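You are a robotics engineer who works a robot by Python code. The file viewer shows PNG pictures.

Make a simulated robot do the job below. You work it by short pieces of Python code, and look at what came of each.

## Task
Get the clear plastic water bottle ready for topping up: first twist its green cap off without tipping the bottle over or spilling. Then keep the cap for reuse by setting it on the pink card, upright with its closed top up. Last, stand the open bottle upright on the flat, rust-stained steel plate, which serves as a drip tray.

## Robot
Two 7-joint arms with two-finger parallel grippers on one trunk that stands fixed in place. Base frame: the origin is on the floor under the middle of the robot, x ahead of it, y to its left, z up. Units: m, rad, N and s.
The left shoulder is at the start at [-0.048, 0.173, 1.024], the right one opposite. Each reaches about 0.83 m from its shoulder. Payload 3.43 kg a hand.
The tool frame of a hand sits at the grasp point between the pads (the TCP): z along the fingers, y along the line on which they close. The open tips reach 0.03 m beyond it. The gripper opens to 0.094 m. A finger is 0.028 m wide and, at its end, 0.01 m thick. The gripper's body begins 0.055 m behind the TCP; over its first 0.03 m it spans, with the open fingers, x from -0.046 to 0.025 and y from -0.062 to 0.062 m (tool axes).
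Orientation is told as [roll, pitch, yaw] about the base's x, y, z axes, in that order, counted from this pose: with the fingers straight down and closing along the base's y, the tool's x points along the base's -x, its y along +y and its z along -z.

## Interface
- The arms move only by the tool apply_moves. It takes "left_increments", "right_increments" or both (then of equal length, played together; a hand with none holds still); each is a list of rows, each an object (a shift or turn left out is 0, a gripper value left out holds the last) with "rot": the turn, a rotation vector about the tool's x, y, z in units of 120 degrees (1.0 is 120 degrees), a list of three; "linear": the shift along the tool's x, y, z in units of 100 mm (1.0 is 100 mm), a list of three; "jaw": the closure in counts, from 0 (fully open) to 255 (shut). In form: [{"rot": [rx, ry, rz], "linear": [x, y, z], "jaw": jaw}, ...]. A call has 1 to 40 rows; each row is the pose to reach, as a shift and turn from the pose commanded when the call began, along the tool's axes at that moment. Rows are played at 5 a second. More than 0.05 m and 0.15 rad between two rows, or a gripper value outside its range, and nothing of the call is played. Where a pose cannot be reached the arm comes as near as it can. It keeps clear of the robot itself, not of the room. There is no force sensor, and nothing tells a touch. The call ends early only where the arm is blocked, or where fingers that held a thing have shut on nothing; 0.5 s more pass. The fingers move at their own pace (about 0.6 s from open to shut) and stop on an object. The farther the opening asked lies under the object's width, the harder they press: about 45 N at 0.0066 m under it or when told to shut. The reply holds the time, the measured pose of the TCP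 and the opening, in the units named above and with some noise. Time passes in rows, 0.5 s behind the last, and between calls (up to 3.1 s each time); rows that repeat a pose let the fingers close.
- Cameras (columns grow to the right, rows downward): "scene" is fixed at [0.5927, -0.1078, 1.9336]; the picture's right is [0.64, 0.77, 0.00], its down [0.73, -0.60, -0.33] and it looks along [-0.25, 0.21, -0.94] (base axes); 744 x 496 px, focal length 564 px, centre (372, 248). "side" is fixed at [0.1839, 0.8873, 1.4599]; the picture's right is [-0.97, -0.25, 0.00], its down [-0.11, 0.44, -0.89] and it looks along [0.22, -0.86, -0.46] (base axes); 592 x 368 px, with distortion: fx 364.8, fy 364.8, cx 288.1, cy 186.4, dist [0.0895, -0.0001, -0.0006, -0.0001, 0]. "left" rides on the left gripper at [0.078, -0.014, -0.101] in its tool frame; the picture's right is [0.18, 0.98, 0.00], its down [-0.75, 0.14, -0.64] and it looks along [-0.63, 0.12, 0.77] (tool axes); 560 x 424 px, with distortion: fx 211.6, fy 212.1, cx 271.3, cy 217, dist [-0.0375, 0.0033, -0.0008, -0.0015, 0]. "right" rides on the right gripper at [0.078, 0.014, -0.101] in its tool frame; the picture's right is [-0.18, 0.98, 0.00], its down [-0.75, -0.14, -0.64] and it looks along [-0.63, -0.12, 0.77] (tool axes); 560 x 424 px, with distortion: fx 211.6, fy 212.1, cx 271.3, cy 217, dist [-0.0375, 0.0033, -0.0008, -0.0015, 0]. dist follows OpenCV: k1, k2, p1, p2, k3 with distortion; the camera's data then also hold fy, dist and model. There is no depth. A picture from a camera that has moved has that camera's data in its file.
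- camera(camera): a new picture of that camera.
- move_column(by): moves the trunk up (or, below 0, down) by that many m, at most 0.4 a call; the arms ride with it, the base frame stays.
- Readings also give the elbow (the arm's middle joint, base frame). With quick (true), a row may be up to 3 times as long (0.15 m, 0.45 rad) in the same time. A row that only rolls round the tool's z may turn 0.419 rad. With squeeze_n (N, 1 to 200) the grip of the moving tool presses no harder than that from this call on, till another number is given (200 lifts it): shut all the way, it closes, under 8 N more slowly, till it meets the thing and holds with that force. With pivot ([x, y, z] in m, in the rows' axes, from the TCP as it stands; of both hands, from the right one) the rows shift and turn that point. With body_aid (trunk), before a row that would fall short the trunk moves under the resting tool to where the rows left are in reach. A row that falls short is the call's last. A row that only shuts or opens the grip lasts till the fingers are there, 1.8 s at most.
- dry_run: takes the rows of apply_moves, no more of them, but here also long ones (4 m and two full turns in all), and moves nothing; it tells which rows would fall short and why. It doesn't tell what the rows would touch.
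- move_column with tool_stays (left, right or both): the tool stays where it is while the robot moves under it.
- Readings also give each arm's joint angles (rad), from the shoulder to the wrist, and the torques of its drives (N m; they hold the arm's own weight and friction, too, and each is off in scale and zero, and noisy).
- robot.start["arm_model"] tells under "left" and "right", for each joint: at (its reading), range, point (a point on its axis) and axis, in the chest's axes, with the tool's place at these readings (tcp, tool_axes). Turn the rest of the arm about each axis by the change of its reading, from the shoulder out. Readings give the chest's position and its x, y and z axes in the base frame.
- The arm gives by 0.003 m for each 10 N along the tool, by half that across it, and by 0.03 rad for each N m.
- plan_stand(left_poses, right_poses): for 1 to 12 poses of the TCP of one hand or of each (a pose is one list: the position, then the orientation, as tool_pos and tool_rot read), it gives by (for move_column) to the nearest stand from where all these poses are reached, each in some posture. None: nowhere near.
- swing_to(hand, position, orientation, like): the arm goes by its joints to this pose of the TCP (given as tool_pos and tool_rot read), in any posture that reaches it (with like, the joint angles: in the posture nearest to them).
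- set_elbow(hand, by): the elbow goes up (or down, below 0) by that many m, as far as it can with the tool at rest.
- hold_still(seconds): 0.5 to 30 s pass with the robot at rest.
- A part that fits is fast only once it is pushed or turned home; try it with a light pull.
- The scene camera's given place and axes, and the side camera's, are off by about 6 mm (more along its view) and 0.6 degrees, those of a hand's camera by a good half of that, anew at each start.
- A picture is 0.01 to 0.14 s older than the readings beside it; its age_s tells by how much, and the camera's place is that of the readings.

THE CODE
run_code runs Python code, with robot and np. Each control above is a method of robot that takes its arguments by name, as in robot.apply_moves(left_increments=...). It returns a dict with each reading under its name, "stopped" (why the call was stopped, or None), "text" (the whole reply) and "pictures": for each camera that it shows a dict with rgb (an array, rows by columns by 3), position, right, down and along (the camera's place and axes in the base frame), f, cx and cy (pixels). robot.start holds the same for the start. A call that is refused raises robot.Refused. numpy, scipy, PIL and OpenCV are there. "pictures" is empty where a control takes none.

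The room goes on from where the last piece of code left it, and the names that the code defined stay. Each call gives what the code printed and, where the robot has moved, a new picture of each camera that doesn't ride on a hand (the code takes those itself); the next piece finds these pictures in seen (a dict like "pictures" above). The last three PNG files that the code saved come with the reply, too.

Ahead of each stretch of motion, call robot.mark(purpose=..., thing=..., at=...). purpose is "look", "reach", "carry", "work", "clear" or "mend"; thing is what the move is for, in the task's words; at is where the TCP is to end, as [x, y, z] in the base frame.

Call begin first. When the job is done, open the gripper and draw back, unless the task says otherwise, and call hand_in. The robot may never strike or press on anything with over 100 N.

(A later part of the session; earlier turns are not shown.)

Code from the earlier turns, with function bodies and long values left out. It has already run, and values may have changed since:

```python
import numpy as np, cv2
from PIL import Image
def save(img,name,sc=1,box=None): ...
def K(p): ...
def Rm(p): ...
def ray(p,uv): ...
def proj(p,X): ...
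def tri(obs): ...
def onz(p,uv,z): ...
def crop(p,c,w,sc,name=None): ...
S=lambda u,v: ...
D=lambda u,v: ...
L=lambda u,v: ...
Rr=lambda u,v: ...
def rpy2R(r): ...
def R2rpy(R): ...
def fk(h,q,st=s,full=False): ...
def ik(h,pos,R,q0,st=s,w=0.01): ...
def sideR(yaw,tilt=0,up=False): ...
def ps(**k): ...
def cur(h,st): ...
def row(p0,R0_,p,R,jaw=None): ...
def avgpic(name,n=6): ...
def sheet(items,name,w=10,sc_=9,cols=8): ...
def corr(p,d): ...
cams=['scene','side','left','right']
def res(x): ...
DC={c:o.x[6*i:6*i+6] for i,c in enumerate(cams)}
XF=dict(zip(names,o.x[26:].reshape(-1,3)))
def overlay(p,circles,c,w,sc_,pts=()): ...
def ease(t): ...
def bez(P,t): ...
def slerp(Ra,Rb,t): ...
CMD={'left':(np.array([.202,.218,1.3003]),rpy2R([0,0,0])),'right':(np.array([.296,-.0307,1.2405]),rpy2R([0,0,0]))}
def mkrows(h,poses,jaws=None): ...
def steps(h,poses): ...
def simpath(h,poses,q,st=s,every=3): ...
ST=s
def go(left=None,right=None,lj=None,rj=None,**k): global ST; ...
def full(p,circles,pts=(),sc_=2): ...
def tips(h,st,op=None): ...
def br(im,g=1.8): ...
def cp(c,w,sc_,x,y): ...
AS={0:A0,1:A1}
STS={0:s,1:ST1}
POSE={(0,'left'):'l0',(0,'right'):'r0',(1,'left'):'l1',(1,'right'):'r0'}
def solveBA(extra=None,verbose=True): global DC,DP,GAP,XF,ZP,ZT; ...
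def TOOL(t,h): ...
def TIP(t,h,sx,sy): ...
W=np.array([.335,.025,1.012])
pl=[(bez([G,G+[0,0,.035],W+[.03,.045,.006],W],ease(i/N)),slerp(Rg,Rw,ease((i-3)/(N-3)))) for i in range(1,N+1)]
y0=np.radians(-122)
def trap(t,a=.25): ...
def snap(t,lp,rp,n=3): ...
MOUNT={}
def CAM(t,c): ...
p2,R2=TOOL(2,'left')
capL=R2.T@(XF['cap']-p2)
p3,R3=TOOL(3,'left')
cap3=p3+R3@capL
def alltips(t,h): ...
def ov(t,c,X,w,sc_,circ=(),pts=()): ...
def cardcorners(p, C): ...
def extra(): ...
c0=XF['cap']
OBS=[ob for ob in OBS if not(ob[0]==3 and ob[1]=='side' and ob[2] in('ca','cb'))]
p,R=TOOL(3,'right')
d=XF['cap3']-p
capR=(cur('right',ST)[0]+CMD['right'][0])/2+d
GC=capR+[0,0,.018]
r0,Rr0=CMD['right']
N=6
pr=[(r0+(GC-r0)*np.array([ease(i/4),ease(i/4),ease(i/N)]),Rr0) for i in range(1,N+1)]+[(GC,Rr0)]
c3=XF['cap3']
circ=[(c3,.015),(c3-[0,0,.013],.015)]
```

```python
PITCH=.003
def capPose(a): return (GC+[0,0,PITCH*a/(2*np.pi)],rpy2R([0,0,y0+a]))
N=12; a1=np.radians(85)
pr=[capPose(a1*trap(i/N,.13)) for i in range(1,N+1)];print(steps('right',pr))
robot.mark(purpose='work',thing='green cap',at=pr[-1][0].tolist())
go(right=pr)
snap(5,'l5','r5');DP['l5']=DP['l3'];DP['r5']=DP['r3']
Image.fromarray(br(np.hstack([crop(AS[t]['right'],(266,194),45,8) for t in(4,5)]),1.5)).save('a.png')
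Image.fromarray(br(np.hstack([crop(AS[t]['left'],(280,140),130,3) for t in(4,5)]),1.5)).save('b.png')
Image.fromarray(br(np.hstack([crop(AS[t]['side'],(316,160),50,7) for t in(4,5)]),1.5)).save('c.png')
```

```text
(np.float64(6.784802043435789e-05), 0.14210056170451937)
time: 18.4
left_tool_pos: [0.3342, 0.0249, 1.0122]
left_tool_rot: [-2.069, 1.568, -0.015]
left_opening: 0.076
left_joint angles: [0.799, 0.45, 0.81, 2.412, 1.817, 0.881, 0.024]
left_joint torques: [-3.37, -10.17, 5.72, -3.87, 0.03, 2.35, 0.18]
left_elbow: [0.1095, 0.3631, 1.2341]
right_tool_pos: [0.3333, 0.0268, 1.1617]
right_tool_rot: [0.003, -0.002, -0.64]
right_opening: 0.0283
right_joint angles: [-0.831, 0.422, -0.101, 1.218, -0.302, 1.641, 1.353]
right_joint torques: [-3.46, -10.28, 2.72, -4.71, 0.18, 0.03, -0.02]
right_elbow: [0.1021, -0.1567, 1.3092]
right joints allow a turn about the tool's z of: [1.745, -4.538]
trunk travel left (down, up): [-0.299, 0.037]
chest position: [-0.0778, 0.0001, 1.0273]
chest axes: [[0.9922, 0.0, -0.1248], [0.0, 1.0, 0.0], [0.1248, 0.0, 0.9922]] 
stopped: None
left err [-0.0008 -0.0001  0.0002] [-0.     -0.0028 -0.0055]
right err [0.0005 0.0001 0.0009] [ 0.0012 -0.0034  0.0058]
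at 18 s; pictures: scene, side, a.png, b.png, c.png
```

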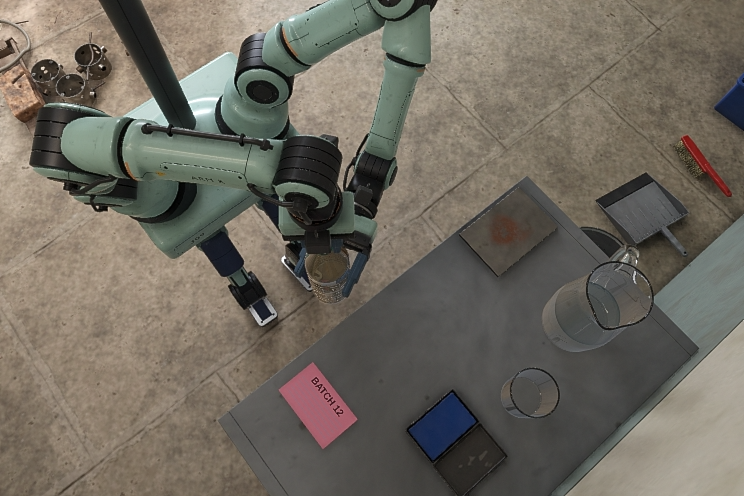

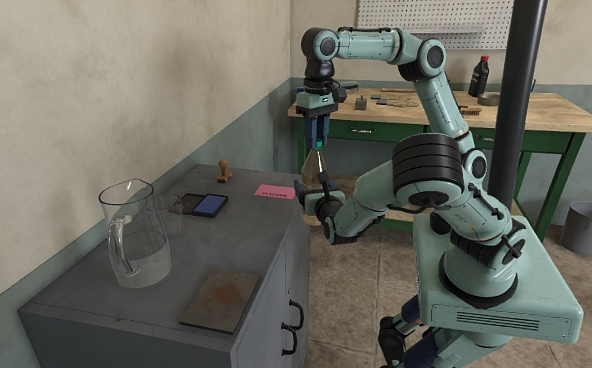

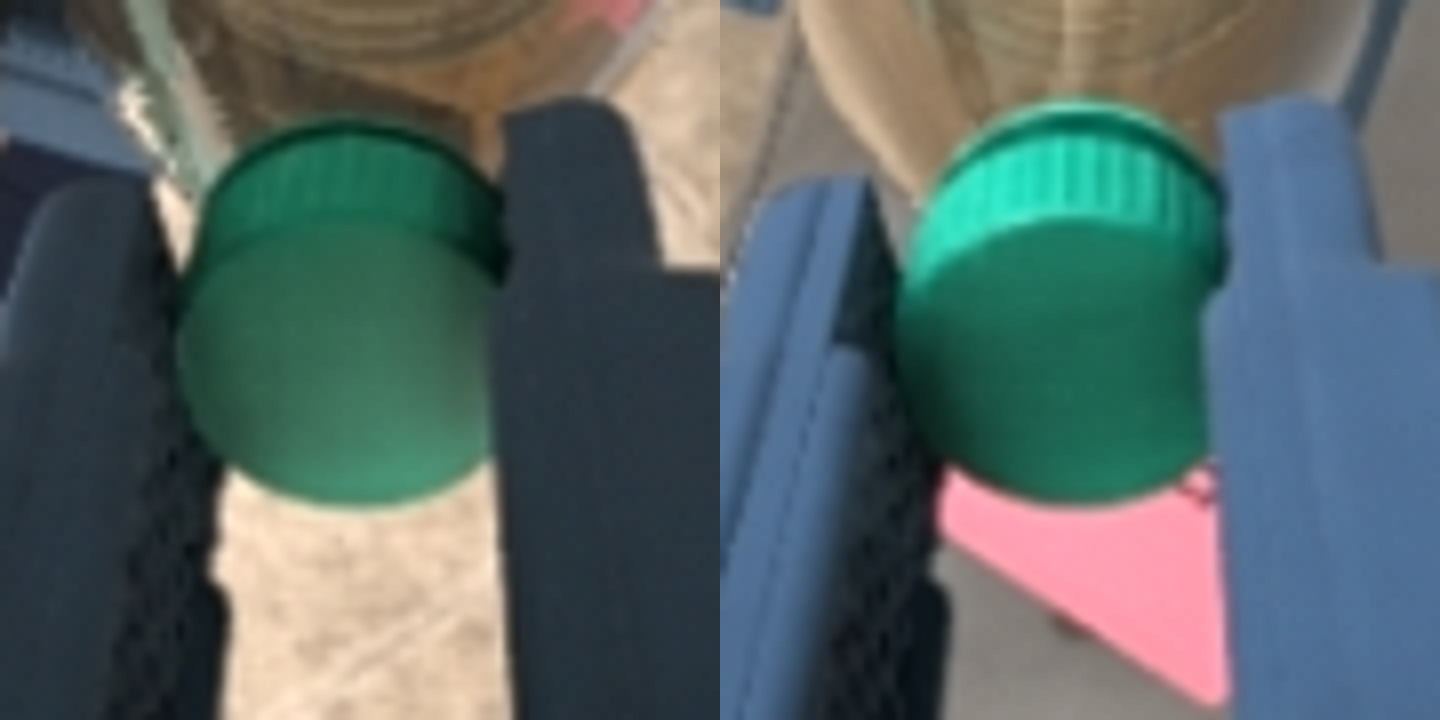

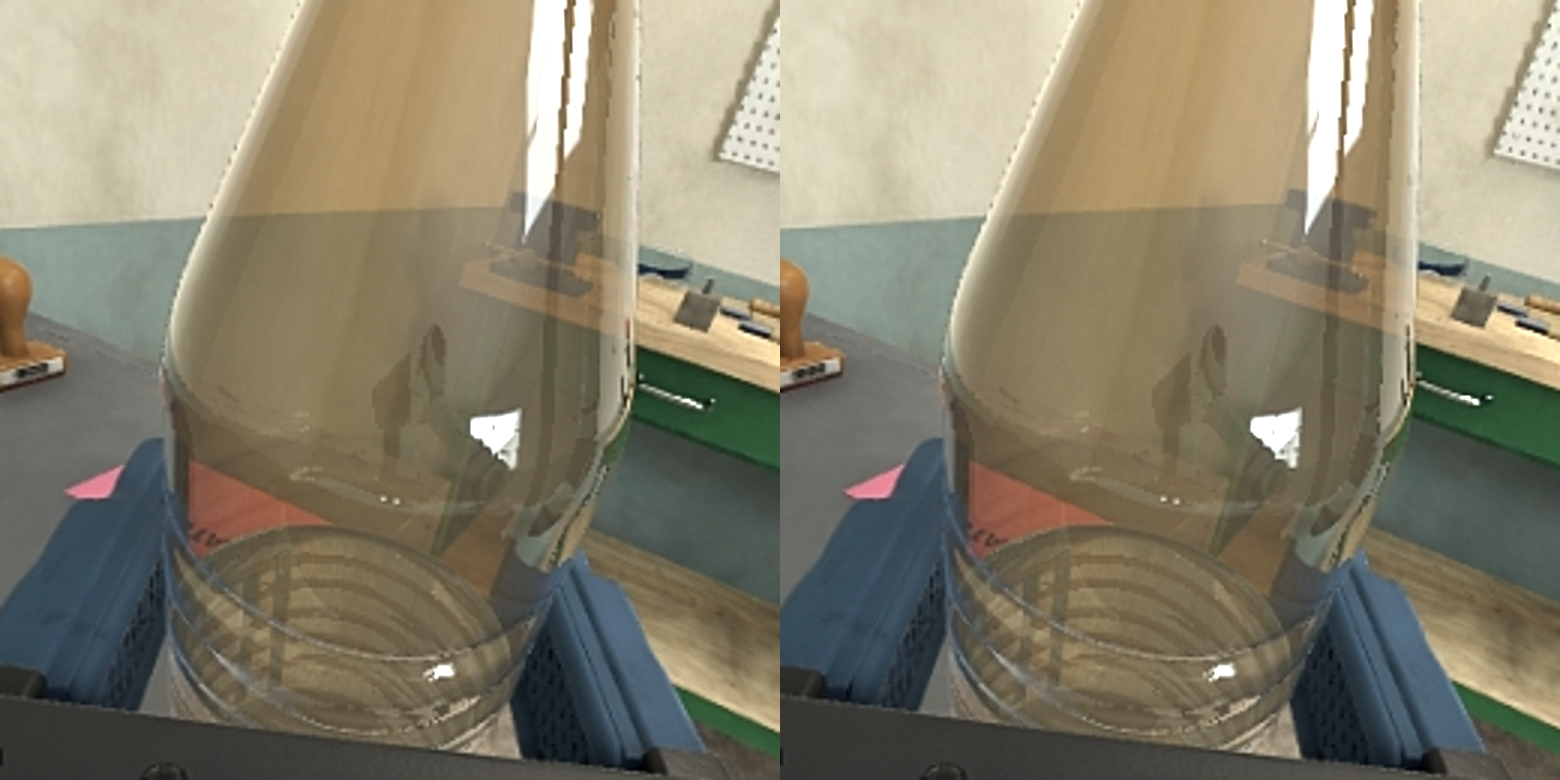

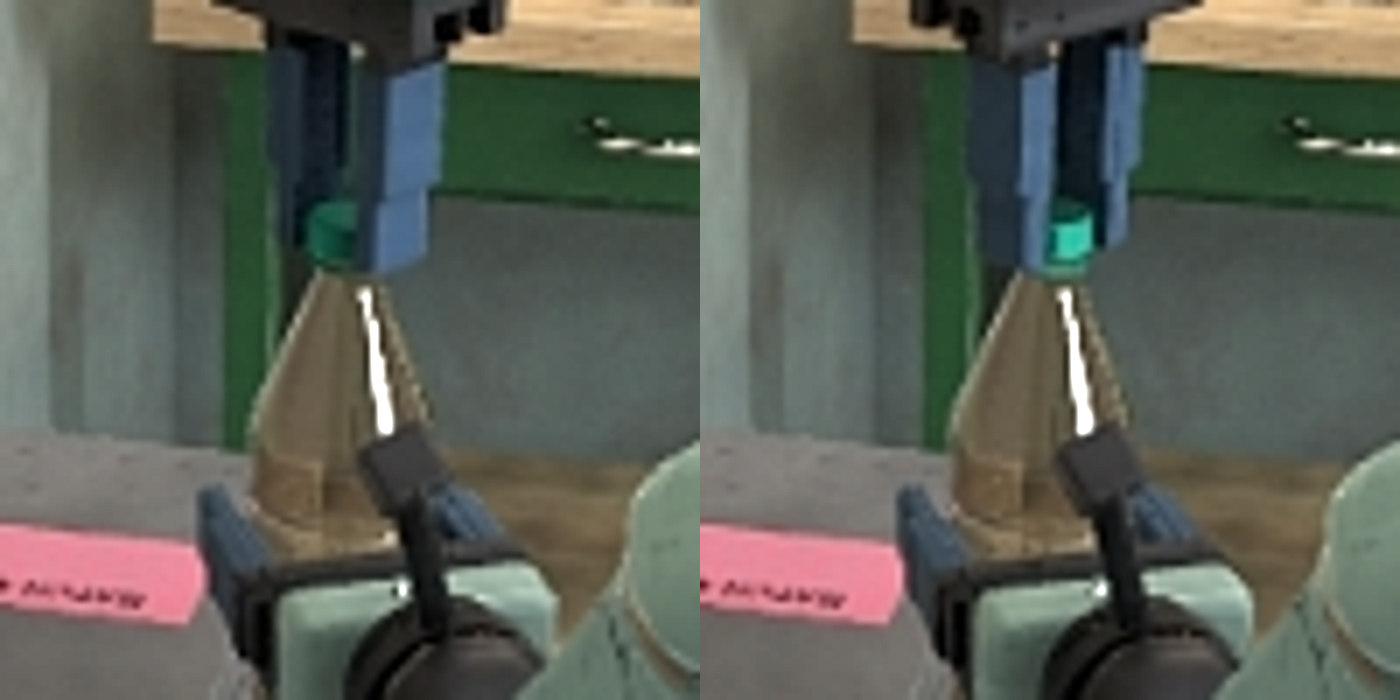

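```python
def shift(a,b,box):
    x0,y0_,x1,y1=box
    A=cv2.cvtColor(a,cv2.COLOR_RGB2GRAY).astype(np.float32);B_=cv2.cvtColor(b,cv2.COLOR_RGB2GRAY).astype(np.float32)
    M=np.array([[1,0,x0],[0,1,y0_]],np.float32)
    cc,M=cv2.findTransformECC(A[y0_:y1,x0:x1],B_,M,cv2.MOTION_TRANSLATION,(3,100,1e-6),None,1)
    return (M[:,2]-[x0,y0_]).round(2),round(cc,3)
print('wrist',shift(AS[4]['side']['rgb'],AS[5]['side']['rgb'],(302,28,340,60)))
print('left hand',shift(AS[4]['side']['rgb'],AS[5]['side']['rgb'],(305,188,345,215)))
print('bottle',shift(AS[4]['side']['rgb'],AS[5]['side']['rgb'],(305,152,328,170)))
print('bottle in hand',shift(AS[4]['left']['rgb'],AS[5]['left']['rgb'],(230,215,310,255)))
for t in(3,4,5): print(fk('right',STS[t]['right_joint angles'],STS[t])[0],fk('left',STS[t]['left_joint angles'],STS[t])[0])
for t in (4,5):
    im=AS[t]['right']['rgb'].astype(float)[156:182,263:269].mean(1);print(t,(im[:,1]/im[:,0]).round(1),im[:,1].round())
for dz in (0,.012,.014,.016,.018,.020,.022):
    p,R=TOOL(5,'right');print(dz,proj(CAM(5,'right'),p+R@[.015,0,.017+dz]))
```

```text
wrist (array([ 1.04, -0.46]), 0.903)
left hand (array([-0.45,  0.07]), 0.983)
bottle (array([-0.01,  0.17]), 0.994)
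bottle in hand (array([-0.02,  0.01]), 0.984)
[0.3355 0.0246 1.1997] [0.3339 0.0252 1.012 ]
[0.3333 0.0268 1.1597] [0.3338 0.0255 1.0118]
[0.3323 0.0274 1.161 ] [0.3337 0.0253 1.0119]
4 [0.9 0.9 0.8 0.8 0.9 0.9 1.  1.3 2.1 8.6 3.  3.2 3.6 3.8 3.8 3.8 3.7 3.7
 3.9 4.1 3.5 2.8 2.5 2.4 2.3 2.2] [56. 64. 57. 46. 40. 40. 42. 49. 41. 36. 62. 71. 72. 72. 72. 73. 73. 73.
 73. 69. 68. 70. 69. 68. 68. 68.]
5 [  0.9   0.9   0.9   0.9   1.    1.4   1.7   5.9 388.   12.7   4.6   4.9
   5.9   6.2   5.9   5.8   5.6   5.5   4.6   3.7   5.1   6.1   4.5   4.1
   4.    4. ] [ 88.  85.  88.  85.  85. 102. 133.  80.  65.  82. 120. 136. 137. 136.
 135. 135. 136. 136. 137. 135. 104.  85.  82.  81.  80.  80.]
0 [[259.809  174.5805]]
0.012 [[260.4999 165.7553]]
0.014 [[260.6063 164.3973]]
0.016 [[260.7104 163.0687]]
0.018 [[260.8123 161.7687]]
0.02 [[260.912  160.4963]]
0.022 [[261.0097 159.2506]]
at 18 s; pictures: none, as the robot has not moved
```

```python
N=32; a2=np.radians(332); z1=CMD['right'][0][2]; z2=GC[2]+.0065
pr=[]
for i in range(1,N+1):
    t=trap(i/N,.07); pr.append((np.r_[GC[:2],z1+(z2-z1)*t],rpy2R([0,0,y0+a1+(a2-a1)*t])))
print(steps('right',pr))
tx=robot.dry_run(right_increments=mkrows('right',pr))['text'];print(tx)
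if tx.startswith('every'):
    robot.mark(purpose='work',thing='green cap',at=pr[-1][0].tolist())
    go(right=pr)
    snap(6,'l6','r6');DP['l6']=DP['l3'];DP['r6']=DP['r3']
    Image.fromarray(br(np.hstack([crop(AS[t]['right'],(266,190),45,8) for t in(5,6)]),1.5)).save('a.png')
    Image.fromarray(br(np.hstack([crop(AS[t]['left'],(280,140),130,3) for t in(5,6)]),1.5)).save('b.png')
    Image.fromarray(br(np.hstack([crop(AS[t]['side'],(316,160),50,7) for t in(5,6)]),1.5)).save('c.png')
    print('left hand',shift(AS[4]['side']['rgb'],AS[6]['side']['rgb'],(305,188,345,215)))
    print('bottle',shift(AS[4]['side']['rgb'],AS[6]['side']['rgb'],(305,152,328,170)))
    print('bottle in hand',shift(AS[4]['left']['rgb'],AS[6]['left']['rgb'],(230,215,310,255)))
```

```text
(np.float64(0.00019461245519725168), 0.14485763617022904)
right hand would fall short: row 23, 24, 25, 26 (row 23: joint 6, 7 at its end (1 is at the shoulder); short by 0.001 m and 0.541 rad; another posture of the arm reaches the last pose; with body_aid the robot looks for a place from which the rows are in reach)
at 18 s; pictures: scene, side
```

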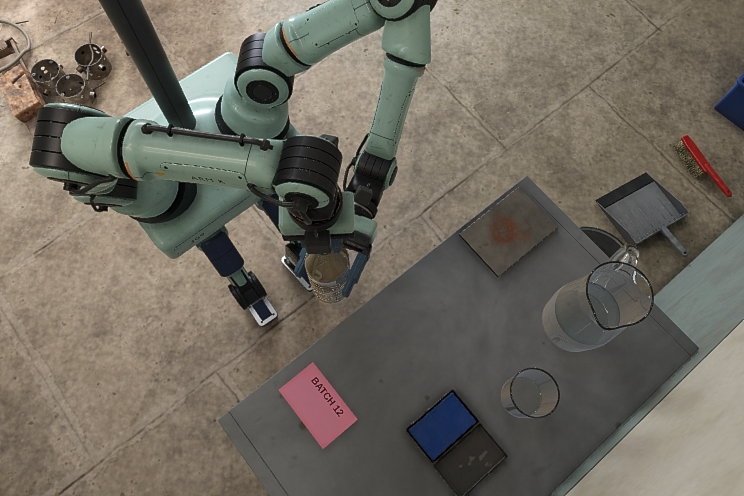

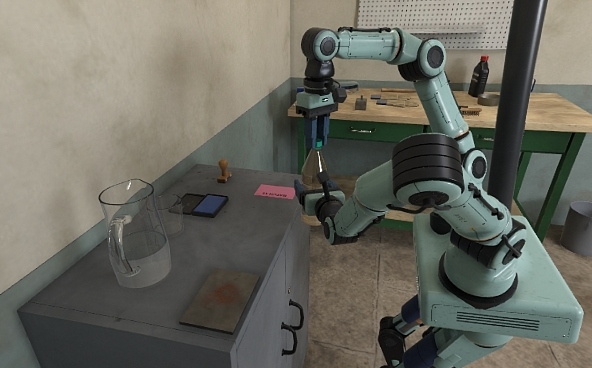

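```python
def mkrows(h,poses,jaws=None):
    p0,Ra=CMD[h];out=[];prev=np.zeros(3)
    for i,(p,R) in enumerate(poses):
        d=row(p0,Ra,p,R,None if jaws is None else jaws[i]);v=np.array(d['rot']);n=np.linalg.norm(v)
        if n>1e-6: v=min([v+3*k*v/n for k in(-1,0,1)],key=lambda w:np.linalg.norm(w-prev))
        d['rot']=v.tolist();prev=v;out.append(d)
    return out
rows=mkrows('right',pr);print([round(r['rot'][2],2) for r in rows])
tx=robot.dry_run(right_increments=rows)['text'];print(tx)
if tx.startswith('every'):
    robot.mark(purpose='work',thing='green cap',at=pr[-1][0].tolist())
    go(right=pr)
    snap(6,'l6','r6');DP['l6']=DP['l3'];DP['r6']=DP['r3']
    Image.fromarray(br(np.hstack([crop(AS[t]['right'],(266,190),45,8) for t in(5,6)]),1.5)).save('a.png')
    Image.fromarray(br(np.hstack([crop(AS[t]['left'],(280,140),130,3) for t in(5,6)]),1.5)).save('b.png')
    Image.fromarray(br(np.hstack([crop(AS[t]['side'],(316,160),50,7) for t in(5,6)]),1.5)).save('c.png')
    print('left hand',shift(AS[4]['side']['rgb'],AS[6]['side']['rgb'],(305,188,345,215)))
    print('bottle',shift(AS[4]['side']['rgb'],AS[6]['side']['rgb'],(305,152,328,170)))
    print('bottle in hand',shift(AS[4]['left']['rgb'],AS[6]['left']['rgb'],(230,215,310,255)))
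```

```text
[-0.02, -0.06, -0.13, -0.2, -0.27, -0.34, -0.41, -0.48, -0.55, -0.61, -0.68, -0.75, -0.82, -0.89, -0.96, -1.03, -1.1, -1.17, -1.24, -1.31, -1.37, -1.44, -1.51, -1.58, -1.65, -1.72, -1.79, -1.86, -1.93, -2.0, -2.04, -2.06]
every row is in reach
time: 25.2
left_tool_pos: [0.3336, 0.0258, 1.0125]
left_tool_rot: [1.717, 1.57, -2.503]
left_opening: 0.076
left_joint angles: [0.799, 0.447, 0.81, 2.417, 1.833, 0.881, 0.019]
left_joint torques: [-3.33, -10.52, 5.36, -3.34, 0.01, 1.95, -0.03]
left_elbow: [0.1104, 0.3592, 1.2369]
right_tool_pos: [0.3333, 0.025, 1.1663]
right_tool_rot: [0.0, 0.001, -2.616]
right_opening: 0.0283
right_joint angles: [-0.38, 0.48, 0.623, 1.194, -0.581, 1.756, -2.761]
right_joint torques: [-3.49, -13.78, 4.71, -4.1, 0.18, 0.0, -0.08]
right_elbow: [0.1386, -0.192, 1.2858]
right joints allow a turn about the tool's z of: [6.109, -0.349]
trunk travel left (down, up): [-0.299, 0.037]
chest position: [-0.0778, 0.0001, 1.0273]
chest axes: [[0.9922, 0.0, -0.1249], [0.0, 1.0, 0.0], [0.1249, 0.0, 0.9922]] 
stopped: None
left err [-0.0014  0.0008  0.0005] [-0.0005  0.0006  0.0037]
right err [ 0.0005 -0.0017 -0.0003] [ 0.0005 -0.0009  0.002 ]
left hand (array([-0.12, -0.1 ]), 0.986)
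bottle (array([-0.09,  0.41]), 0.983)
bottle in hand (array([-0.02, -0.01]), 0.991)
at 25 s; pictures: scene, side, a.png, b.png, c.png
```

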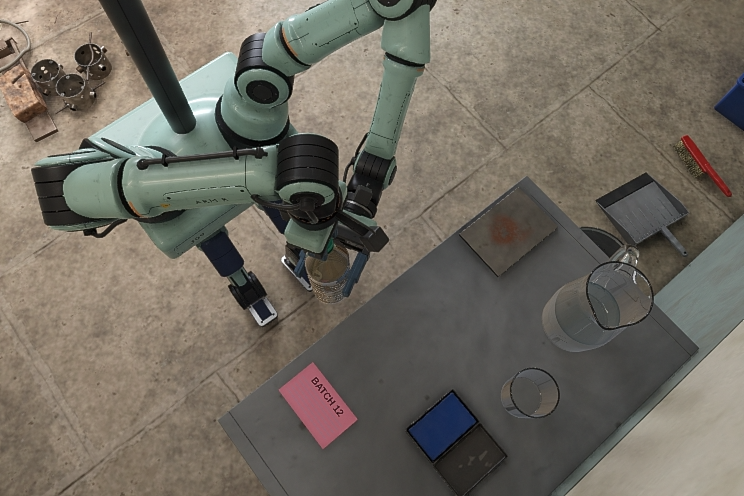

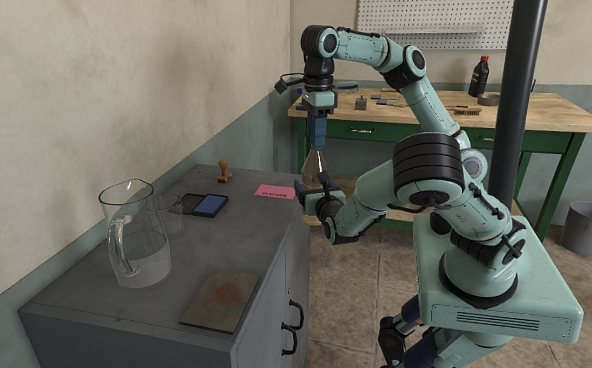

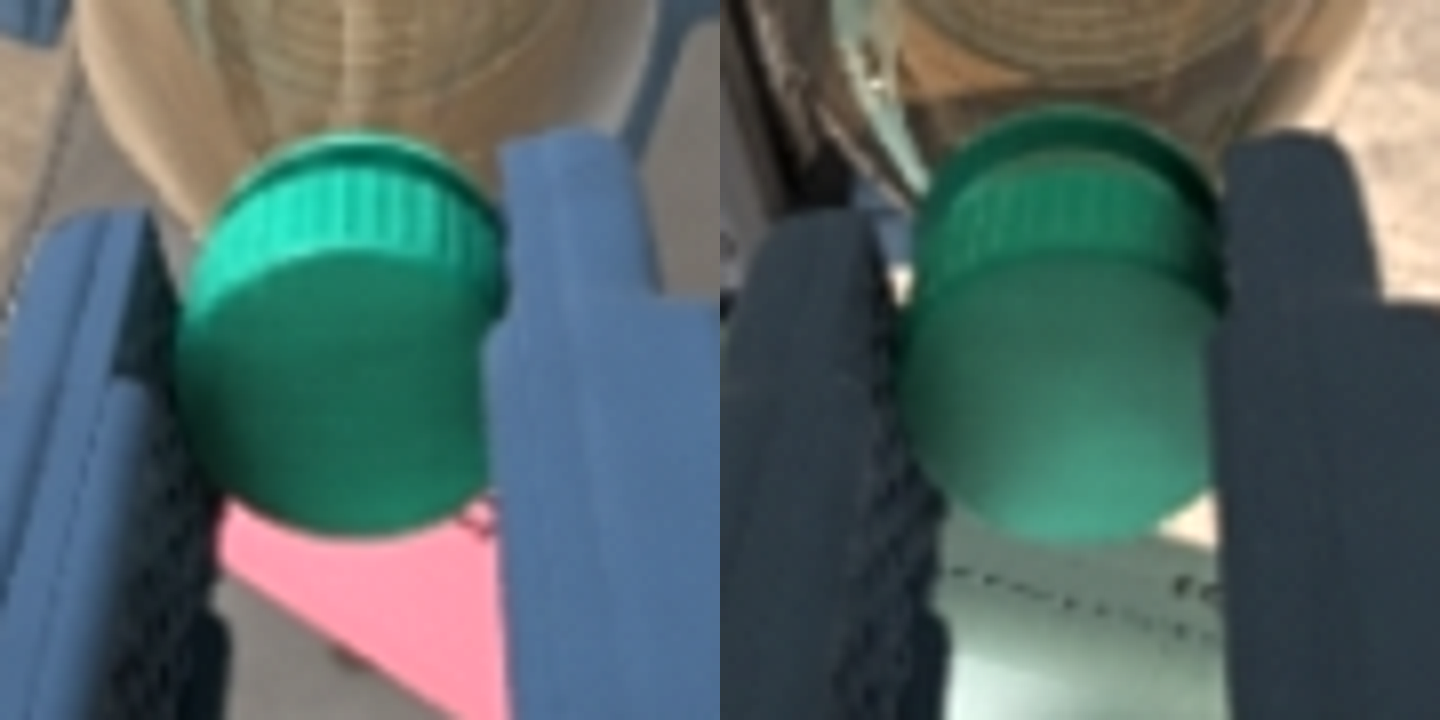

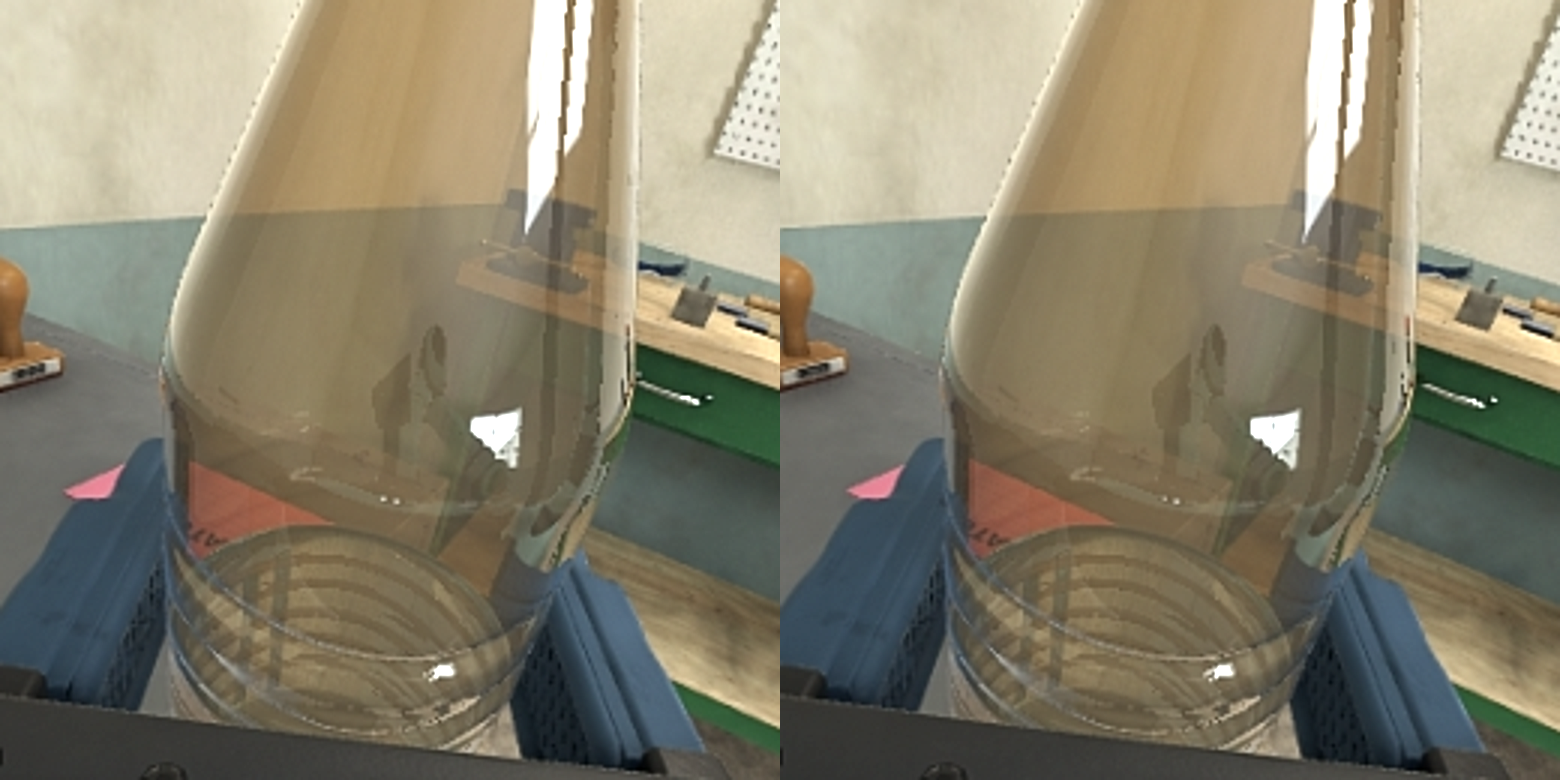

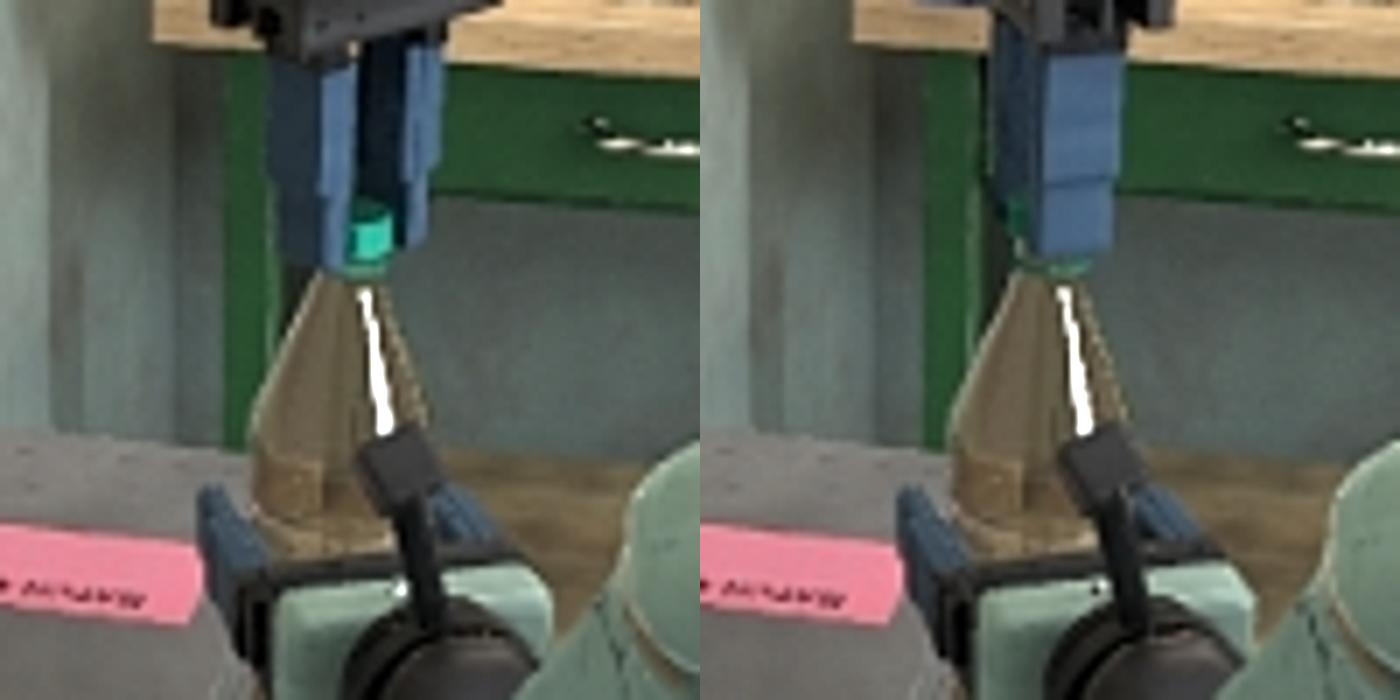

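```python
r0,Rr0=CMD['right']
pr=[(r0+[0,0,.005*i/3],Rr0) for i in(1,2,3)]
robot.mark(purpose='work',thing='green cap',at=pr[-1][0].tolist())
go(right=pr)
snap(7,'l7','r7');DP['l7']=DP['l3'];DP['r7']=DP['r3']
Image.fromarray(br(np.hstack([crop(AS[t]['right'],(266,190),45,8) for t in(6,7)]),1.5)).save('a.png')
Image.fromarray(br(np.hstack([crop(AS[t]['side'],(316,160),50,7) for t in(6,7)]),1.5)).save('c.png')
print('left hand',shift(AS[6]['side']['rgb'],AS[7]['side']['rgb'],(305,188,345,215)))
print('bottle in hand',shift(AS[6]['left']['rgb'],AS[7]['left']['rgb'],(230,215,310,255)))
print('left bg',shift(AS[6]['left']['rgb'],AS[7]['left']['rgb'],(5,90,185,210)))
```

```text
time: 26.2
left_tool_pos: [0.3336, 0.0258, 1.0125]
left_tool_rot: [1.797, 1.569, -2.422]
left_opening: 0.076
left_joint angles: [0.799, 0.447, 0.81, 2.417, 1.833, 0.881, 0.019]
left_joint torques: [-3.35, -9.68, 5.37, -3.24, -0.02, 1.98, -0.04]
left_elbow: [0.1104, 0.3592, 1.2369]
right_tool_pos: [0.3337, 0.0261, 1.1718]
right_tool_rot: [0.0, 0.001, -2.618]
right_opening: 0.0283
right_joint angles: [-0.389, 0.483, 0.623, 1.168, -0.585, 1.775, -2.765]
right_joint torques: [-4.22, -12.64, 4.23, -4.34, 0.04, 0.0, -0.06]
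right_elbow: [0.1397, -0.1861, 1.2866]
right joints allow a turn about the tool's z of: [6.109, -0.349]
trunk travel left (down, up): [-0.299, 0.037]
chest position: [-0.0778, 0.0001, 1.0273]
chest axes: [[0.9922, 0.0, -0.1248], [0.0, 1.0, 0.0], [0.1248, 0.0, 0.9922]] 
stopped: None
left err [-0.0014  0.0008  0.0005] [-0.0012  0.0014  0.0047]
right err [ 0.0009 -0.0006  0.0002] [ 0.0005 -0.0009 -0.    ]
left hand (array([-0.03,  0.  ]), 0.998)
bottle in hand (array([0.02, 0.03]), 0.996)
left bg (array([0.11, 0.01]), 0.998)
at 26 s; pictures: scene, side, a.png, c.png
```

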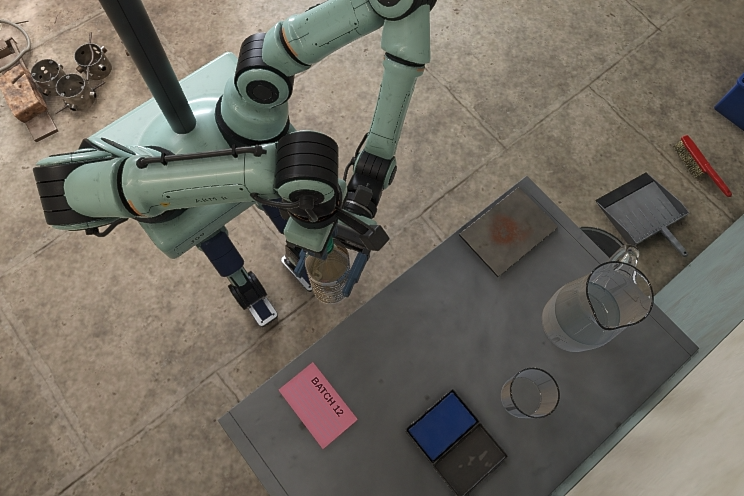

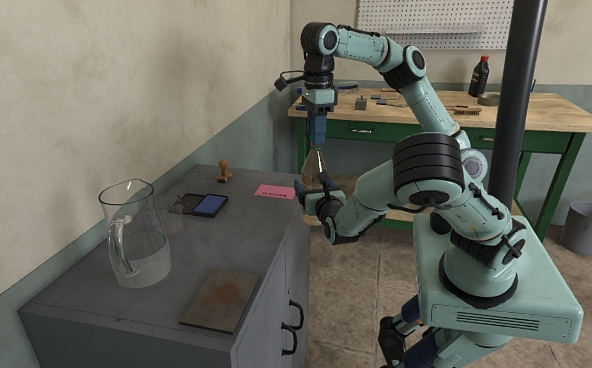

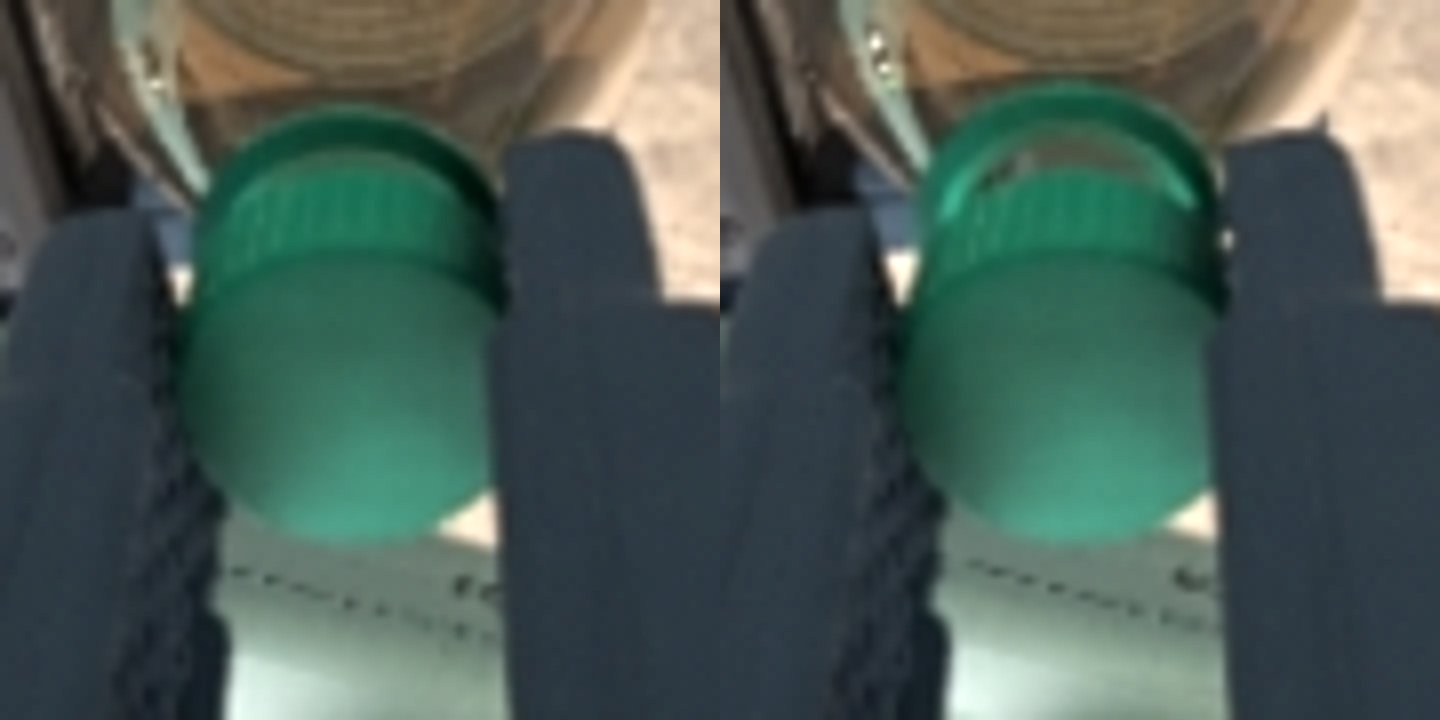

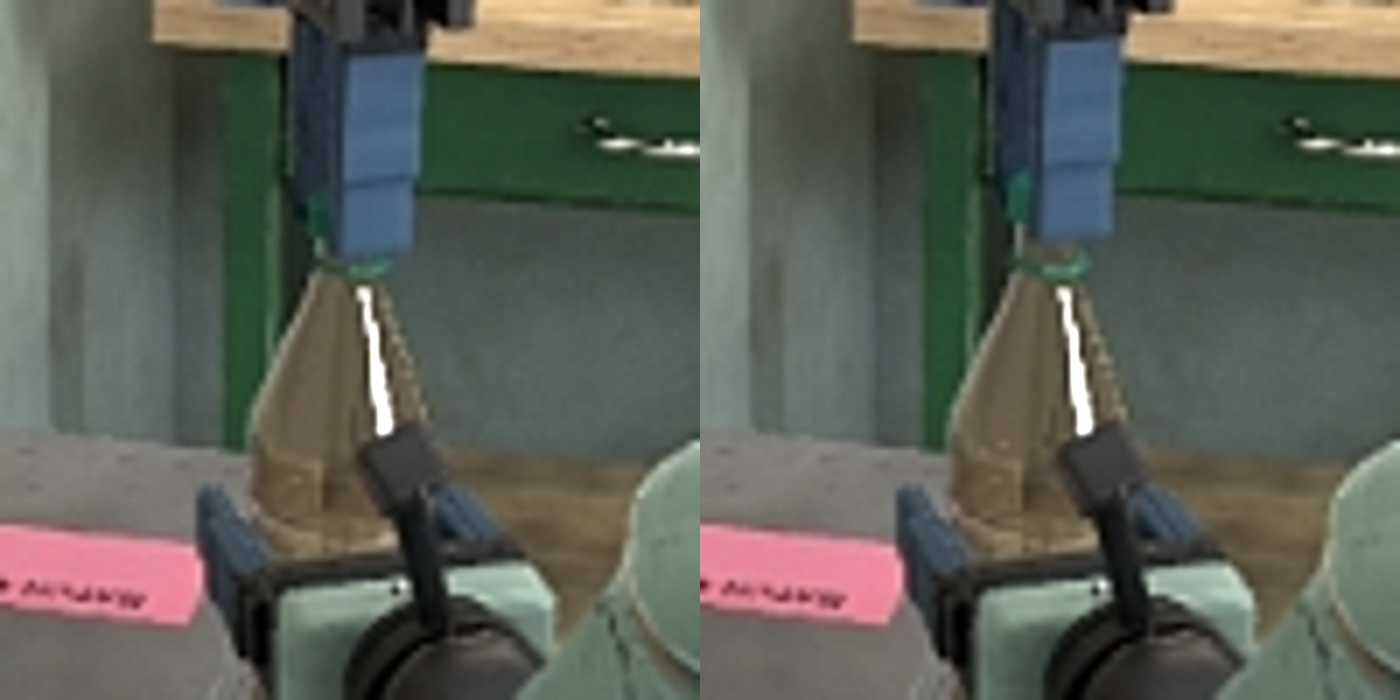

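```python
cardc=np.mean([XF[k] for k in('ca','cb','cc','cd')],0);print(cardc)
HC=np.r_[cardc[0]-.002,cardc[1],cardc[2]+.031+.02]
r0,_=CMD['right'];N=20;ya=y0+a2;yb=np.radians(125)
pr=[(bez([r0,r0+[0,0,.07],[.465,-.13,1.125],HC],ease(i/N)),rpy2R([0,0,ya+(yb-ya)*trap((i-3)/(N-3),.3)])) for i in range(1,N+1)]
print(steps('right',pr));simpath('right',pr,ST['right_joint angles'],ST,2)
tx=robot.dry_run(right_increments=mkrows('right',pr+[(HC-[0,0,.022],pr[-1][1])]))['text'];print(tx)
if tx.startswith('every'):
    robot.mark(purpose='carry',thing='green cap',at=HC.tolist())
    go(right=pr)
    snap(8,'l7','r8')
    p,R=TOOL(8,'right');circ=[(p+R@[0,0,.017],.015),(p+R@[0,0,.031],.015)]
    Image.fromarray(full(CAM(8,'right'),circ,alltips(8,'right')+list(XF.values()))).save('a.png')
    Image.fromarray(br(np.hstack([ov(8,'side',p+[0,0,-.03],25,14,circ,alltips(8,'right')),ov(8,'left',p+[0,0,-.03],35,10,circ,alltips(8,'right'))]),1.5)).save('b.png')
```

```text
[ 0.4863 -0.1256  0.8995]
(np.float64(0.034269985322769134), 0.12466637514245262)
0 [0.333 0.027 1.173] [-0.39  0.49  0.62  1.16 -0.59  1.78 -2.76] 0.0 elb [ 0.14 -0.19  1.29] wr [0.33 0.03 1.38]
2 [0.334 0.025 1.181] [-0.41  0.49  0.62  1.12 -0.59  1.81 -2.77] 0.0 elb [ 0.14 -0.18  1.29] wr [0.33 0.03 1.39]
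4 [0.34  0.018 1.191] [-0.41  0.5   0.61  1.06 -0.6   1.85 -2.76] 0.0 elb [ 0.14 -0.18  1.29] wr [0.34 0.02 1.4 ]
6 [ 0.357 -0.002  1.19 ] [-0.39  0.5   0.57  1.02 -0.6   1.86 -2.68] 0.0 elb [ 0.15 -0.18  1.28] wr [ 0.36 -0.    1.39]
8 [ 0.385 -0.033  1.17 ] [-0.32  0.5   0.52  1.03 -0.59  1.81 -2.55] 0.0 elb [ 0.15 -0.2   1.28] wr [ 0.38 -0.03  1.38]
10 [ 0.418 -0.069  1.131] [-0.23  0.52  0.45  1.06 -0.58  1.7  -2.41] 0.0 elb [ 0.16 -0.21  1.27] wr [ 0.42 -0.07  1.34]
12 [ 0.448 -0.1    1.078] [-0.15  0.55  0.39  1.11 -0.57  1.57 -2.25] 0.0 elb [ 0.18 -0.22  1.25] wr [ 0.45 -0.1   1.28]
14 [ 0.469 -0.118  1.023] [-0.1   0.61  0.33  1.15 -0.56  1.44 -2.05] 0.0 elb [ 0.19 -0.23  1.24] wr [ 0.47 -0.12  1.23]
16 [ 0.48  -0.125  0.979] [-0.08  0.66  0.28  1.19 -0.55  1.33 -1.88] 0.0 elb [ 0.2  -0.23  1.22] wr [ 0.48 -0.12  1.18]
18 [ 0.484 -0.126  0.954] [-0.08  0.69  0.25  1.21 -0.55  1.28 -1.78] 0.0 elb [ 0.21 -0.23  1.22] wr [ 0.48 -0.13  1.16]
19 [ 0.484 -0.126  0.951] [-0.08  0.69  0.25  1.21 -0.55  1.27 -1.77] 0.0 elb [ 0.21 -0.23  1.22] wr [ 0.48 -0.13  1.16]
every row is in reach
time: 30.5
left_tool_pos: [0.3336, 0.0258, 1.0125]
left_tool_rot: [1.742, 1.568, -2.479]
left_opening: 0.076
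left_joint angles: [0.799, 0.447, 0.81, 2.417, 1.833, 0.881, 0.019]
left_joint torques: [-3.2, -10.26, 5.38, -3.32, -0.02, 2.0, 0.02]
left_elbow: [0.1104, 0.3592, 1.2369]
right_tool_pos: [0.4852, -0.1271, 0.9498]
right_tool_rot: [0.003, -0.002, 2.182]
right_opening: 0.0283
right_joint angles: [-0.073, 0.689, 0.243, 1.21, -0.548, 1.269, -1.775]
right_joint torques: [-5.17, -17.43, 4.33, -4.58, 0.17, -0.07, 0.01]
right_elbow: [0.2054, -0.2285, 1.2144]
right joints allow a turn about the tool's z of: [5.585, -1.396]
trunk travel left (down, up): [-0.299, 0.037]
chest position: [-0.0778, 0.0001, 1.0273]
chest axes: [[0.9922, 0.0, -0.1248], [0.0, 1.0, 0.0], [0.1248, 0.0, 0.9922]] 
stopped: None
left err [-0.0014  0.0008  0.0005] [-0.0017  0.0022  0.0027]
right err [ 0.0009 -0.0015 -0.0007] [-0.0001  0.0036  0.0003]
8 side crop (np.int64(276), np.int64(185)) 25 14
8 left crop (np.int64(221), np.int64(169)) 35 10
at 30 s; pictures: scene, side, a.png, b.png
```

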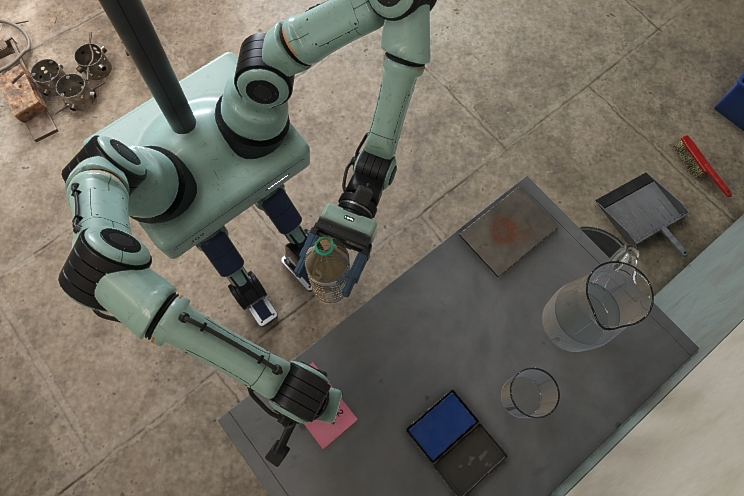

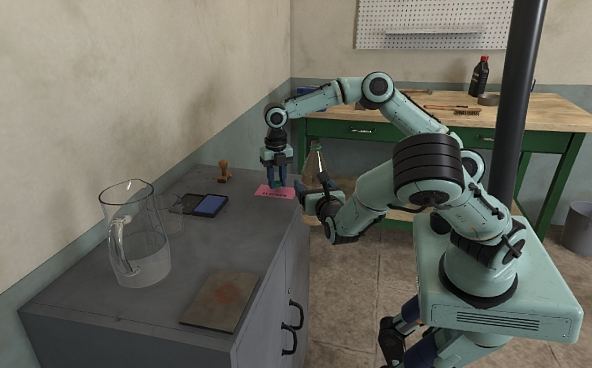

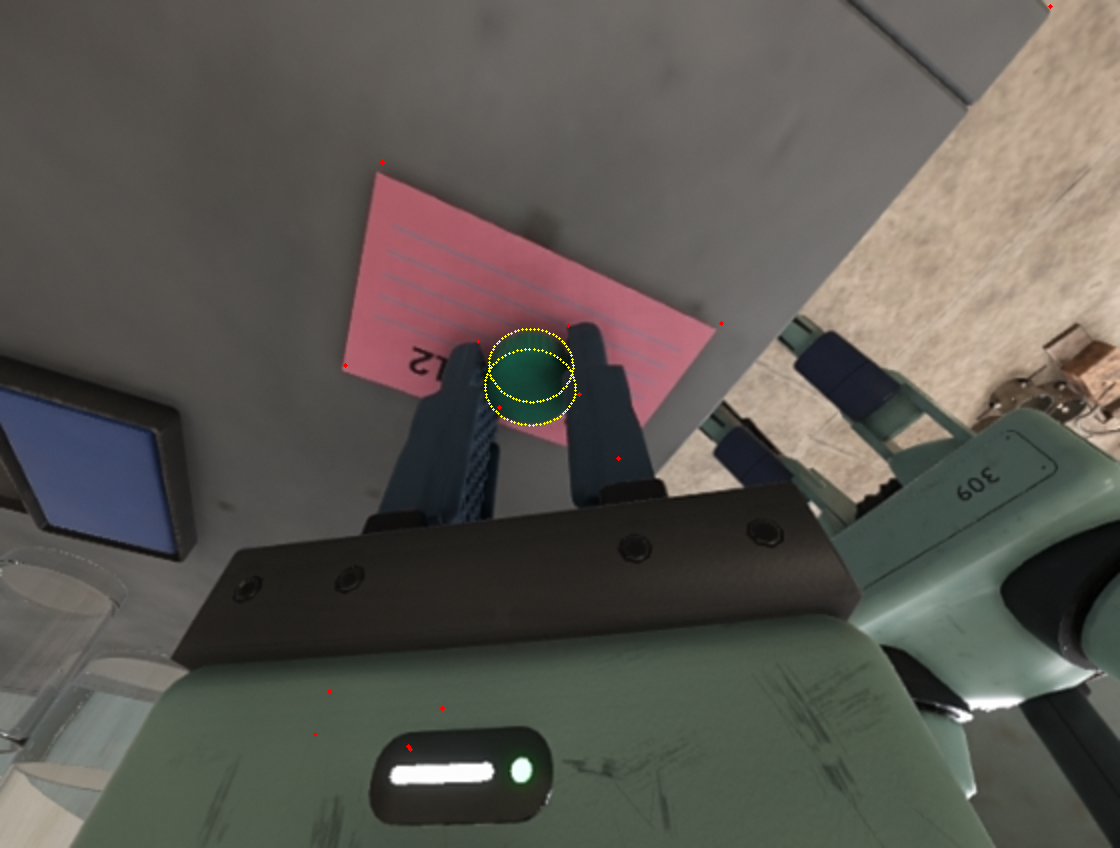

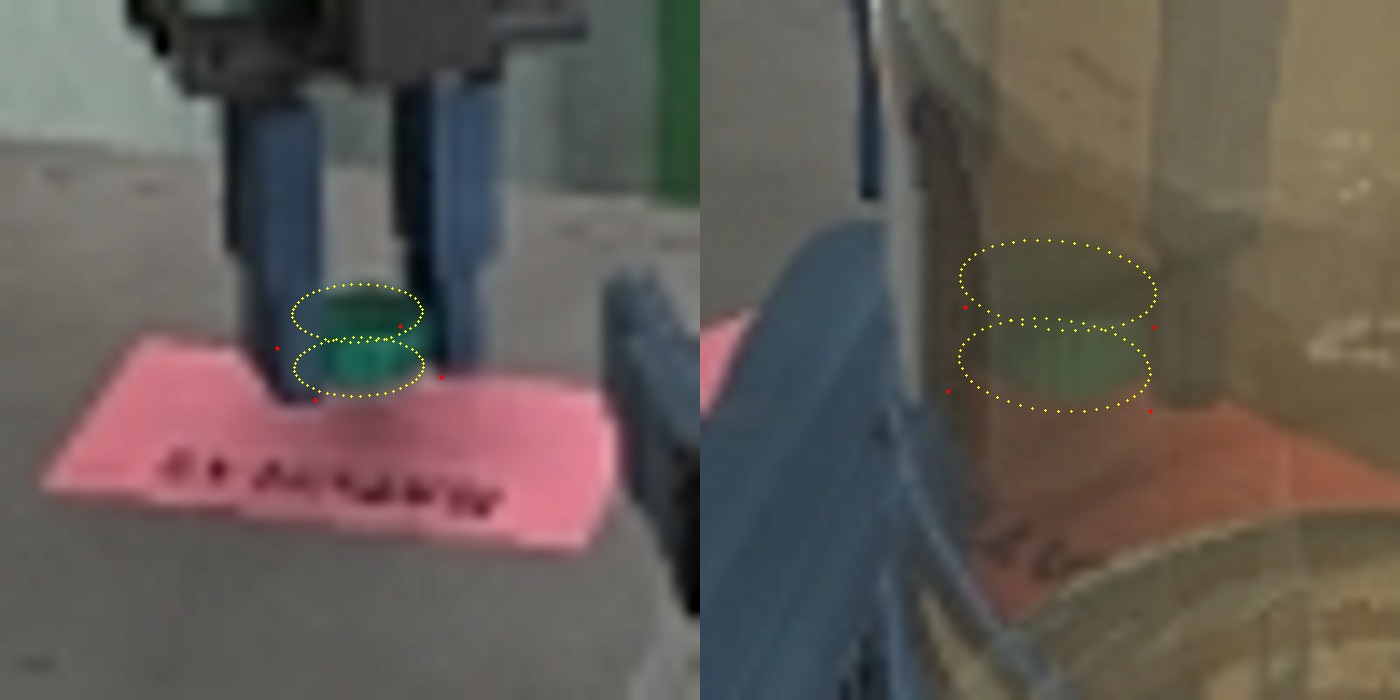

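```python
h2=lambda u,v:((u+.5)/2-.5,(v+.5)/2-.5)
g=AS[8]['right']['rgb'].astype(np.float32);g=g[...,0]
pts=np.array([h2(377,171),h2(716,330),h2(343,372)],np.float32).reshape(-1,1,2)
pts=cv2.cornerSubPix(np.ascontiguousarray(g),pts,(5,5),(1,1),(3,50,.01))[:,0];print(pts)
new=[(8,'right',k,tuple(map(float,v)),.4) for k,v in zip(('cc','cb','cd'),pts)]
new+=[(8,'side','ca',cp((276,185),25,14,586,553),.4),(8,'side','cd',cp((276,185),25,14,38,488),.4),(8,'side','cc',cp((276,185),25,14,146,334),.4),
(8,'side',('right',-1,-1),cp((276,185),25,14,320,404),.6)]
print(proj(CAM(8,'side'),TIP(8,'right',-1,-1)),new[-1][3])
g=np.ascontiguousarray(AS[8]['left']['rgb'].astype(np.float32)[...,0])
pp=cv2.cornerSubPix(g,np.array([[[171.5,173.5]]],np.float32),(4,4),(1,1),(3,50,.01))[0,0];print(pp,proj(CAM(8,'left'),XF['cd']))
new+=[(8,'left','cd',tuple(map(float,pp)),.6)]
sheet([(str(f),AS[t][c],uv) for t,c,f,uv,_ in new],'a.png',cols=4,sc_=14)
OBS+=new
POSE_all=dict(POSE); DP_all=dict(DP)
POSE={k:v for k,v in POSE.items() if k[0] in(0,1,2,3,8)}
o=solveBA(extra)
p,R=TOOL(8,'right');cardc=np.mean([XF[k] for k in('ca','cb','cc','cd')],0);print('tool-card',p-cardc, np.linalg.norm(XF['cb']-XF['cc']),np.linalg.norm(XF['cd']-XF['cc']))
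```

```text
[[188.0966  85.2529]
 [357.6884 164.4241]
 [170.4851 184.6638]]
[[273.0357 188.0746]] (273.39285714285717, 188.39285714285714)
[172.4278 173.5607] [[172.2248 174.0969]]
cost 34.64122599092435 123 ZT,ZP,GAP [0.9001 0.9055 0.0025] [0.0011 0.0012 0.0005]
{'scene': array([ 0.0041,  0.0013,  0.0088, -0.0022, -0.008 ,  0.0101]), 'side': array([ 0.0015, -0.0031,  0.0005,  0.0018,  0.0018, -0.0081]), 'left': array([ 0.0025,  0.0001, -0.0022,  0.0033,  0.0006, -0.001 ]), 'right': array([ 0.0046, -0.0001,  0.0007,  0.0005, -0.0022, -0.0025])}
{'l0': array([ 0.0004, -0.0006,  0.0001,  0.0001, -0.0002,  0.0001]), 'l1': array([ 0.0003,  0.001 , -0.0004,  0.0005,  0.0002,  0.0001]), 'l2': array([ 0.0003, -0.0003,  0.0004,  0.0001,  0.0001,  0.    ]), 'l3': array([-0.0002,  0.0003, -0.0004, -0.0002, -0.0001,  0.    ]), 'l7': array([ 0.0002,  0.0005, -0.0002,  0.0003,  0.0001,  0.0005]), 'r0': array([ 0.0003,  0.0003,  0.0006,  0.0003, -0.0006, -0.002 ]), 'r3': array([-0.0006, -0.0001,  0.0005, -0.0004, -0.0008,  0.0001]), 'r8': array([-0.0009, -0.0013, -0.0004, -0.    ,  0.    ,  0.0003])}
{'ca': array([ 0.4218, -0.0863,  0.9007]), 'cap': array([0.4352, 0.173 , 1.1329]), 'cap3': array([0.3326, 0.0264, 1.1428]), 'cb': array([ 0.422 , -0.1634,  0.9006]), 'cc': array([ 0.5505, -0.163 ,  0.9008]), 'cd': array([ 0.5505, -0.0858,  0.9006]), 'pa': array([0.4076, 0.4401, 0.9055]), 'pb': array([0.4074, 0.2809, 0.9055]), 'pc': array([0.5169, 0.2824, 0.9055]), 'pd': array([0.5175, 0.4389, 0.9055]), 't1': array([0.3983, 0.4756, 0.9001]), 't2': array([ 0.3983, -0.2744,  0.8996]), 't3': array([0.8461, 0.474 , 0.8998])}
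[]
tool-card [-0.0019 -0.0038  0.0487] 0.1285154815805389 0.07722043214218964
at 30 s; pictures: a.png
```

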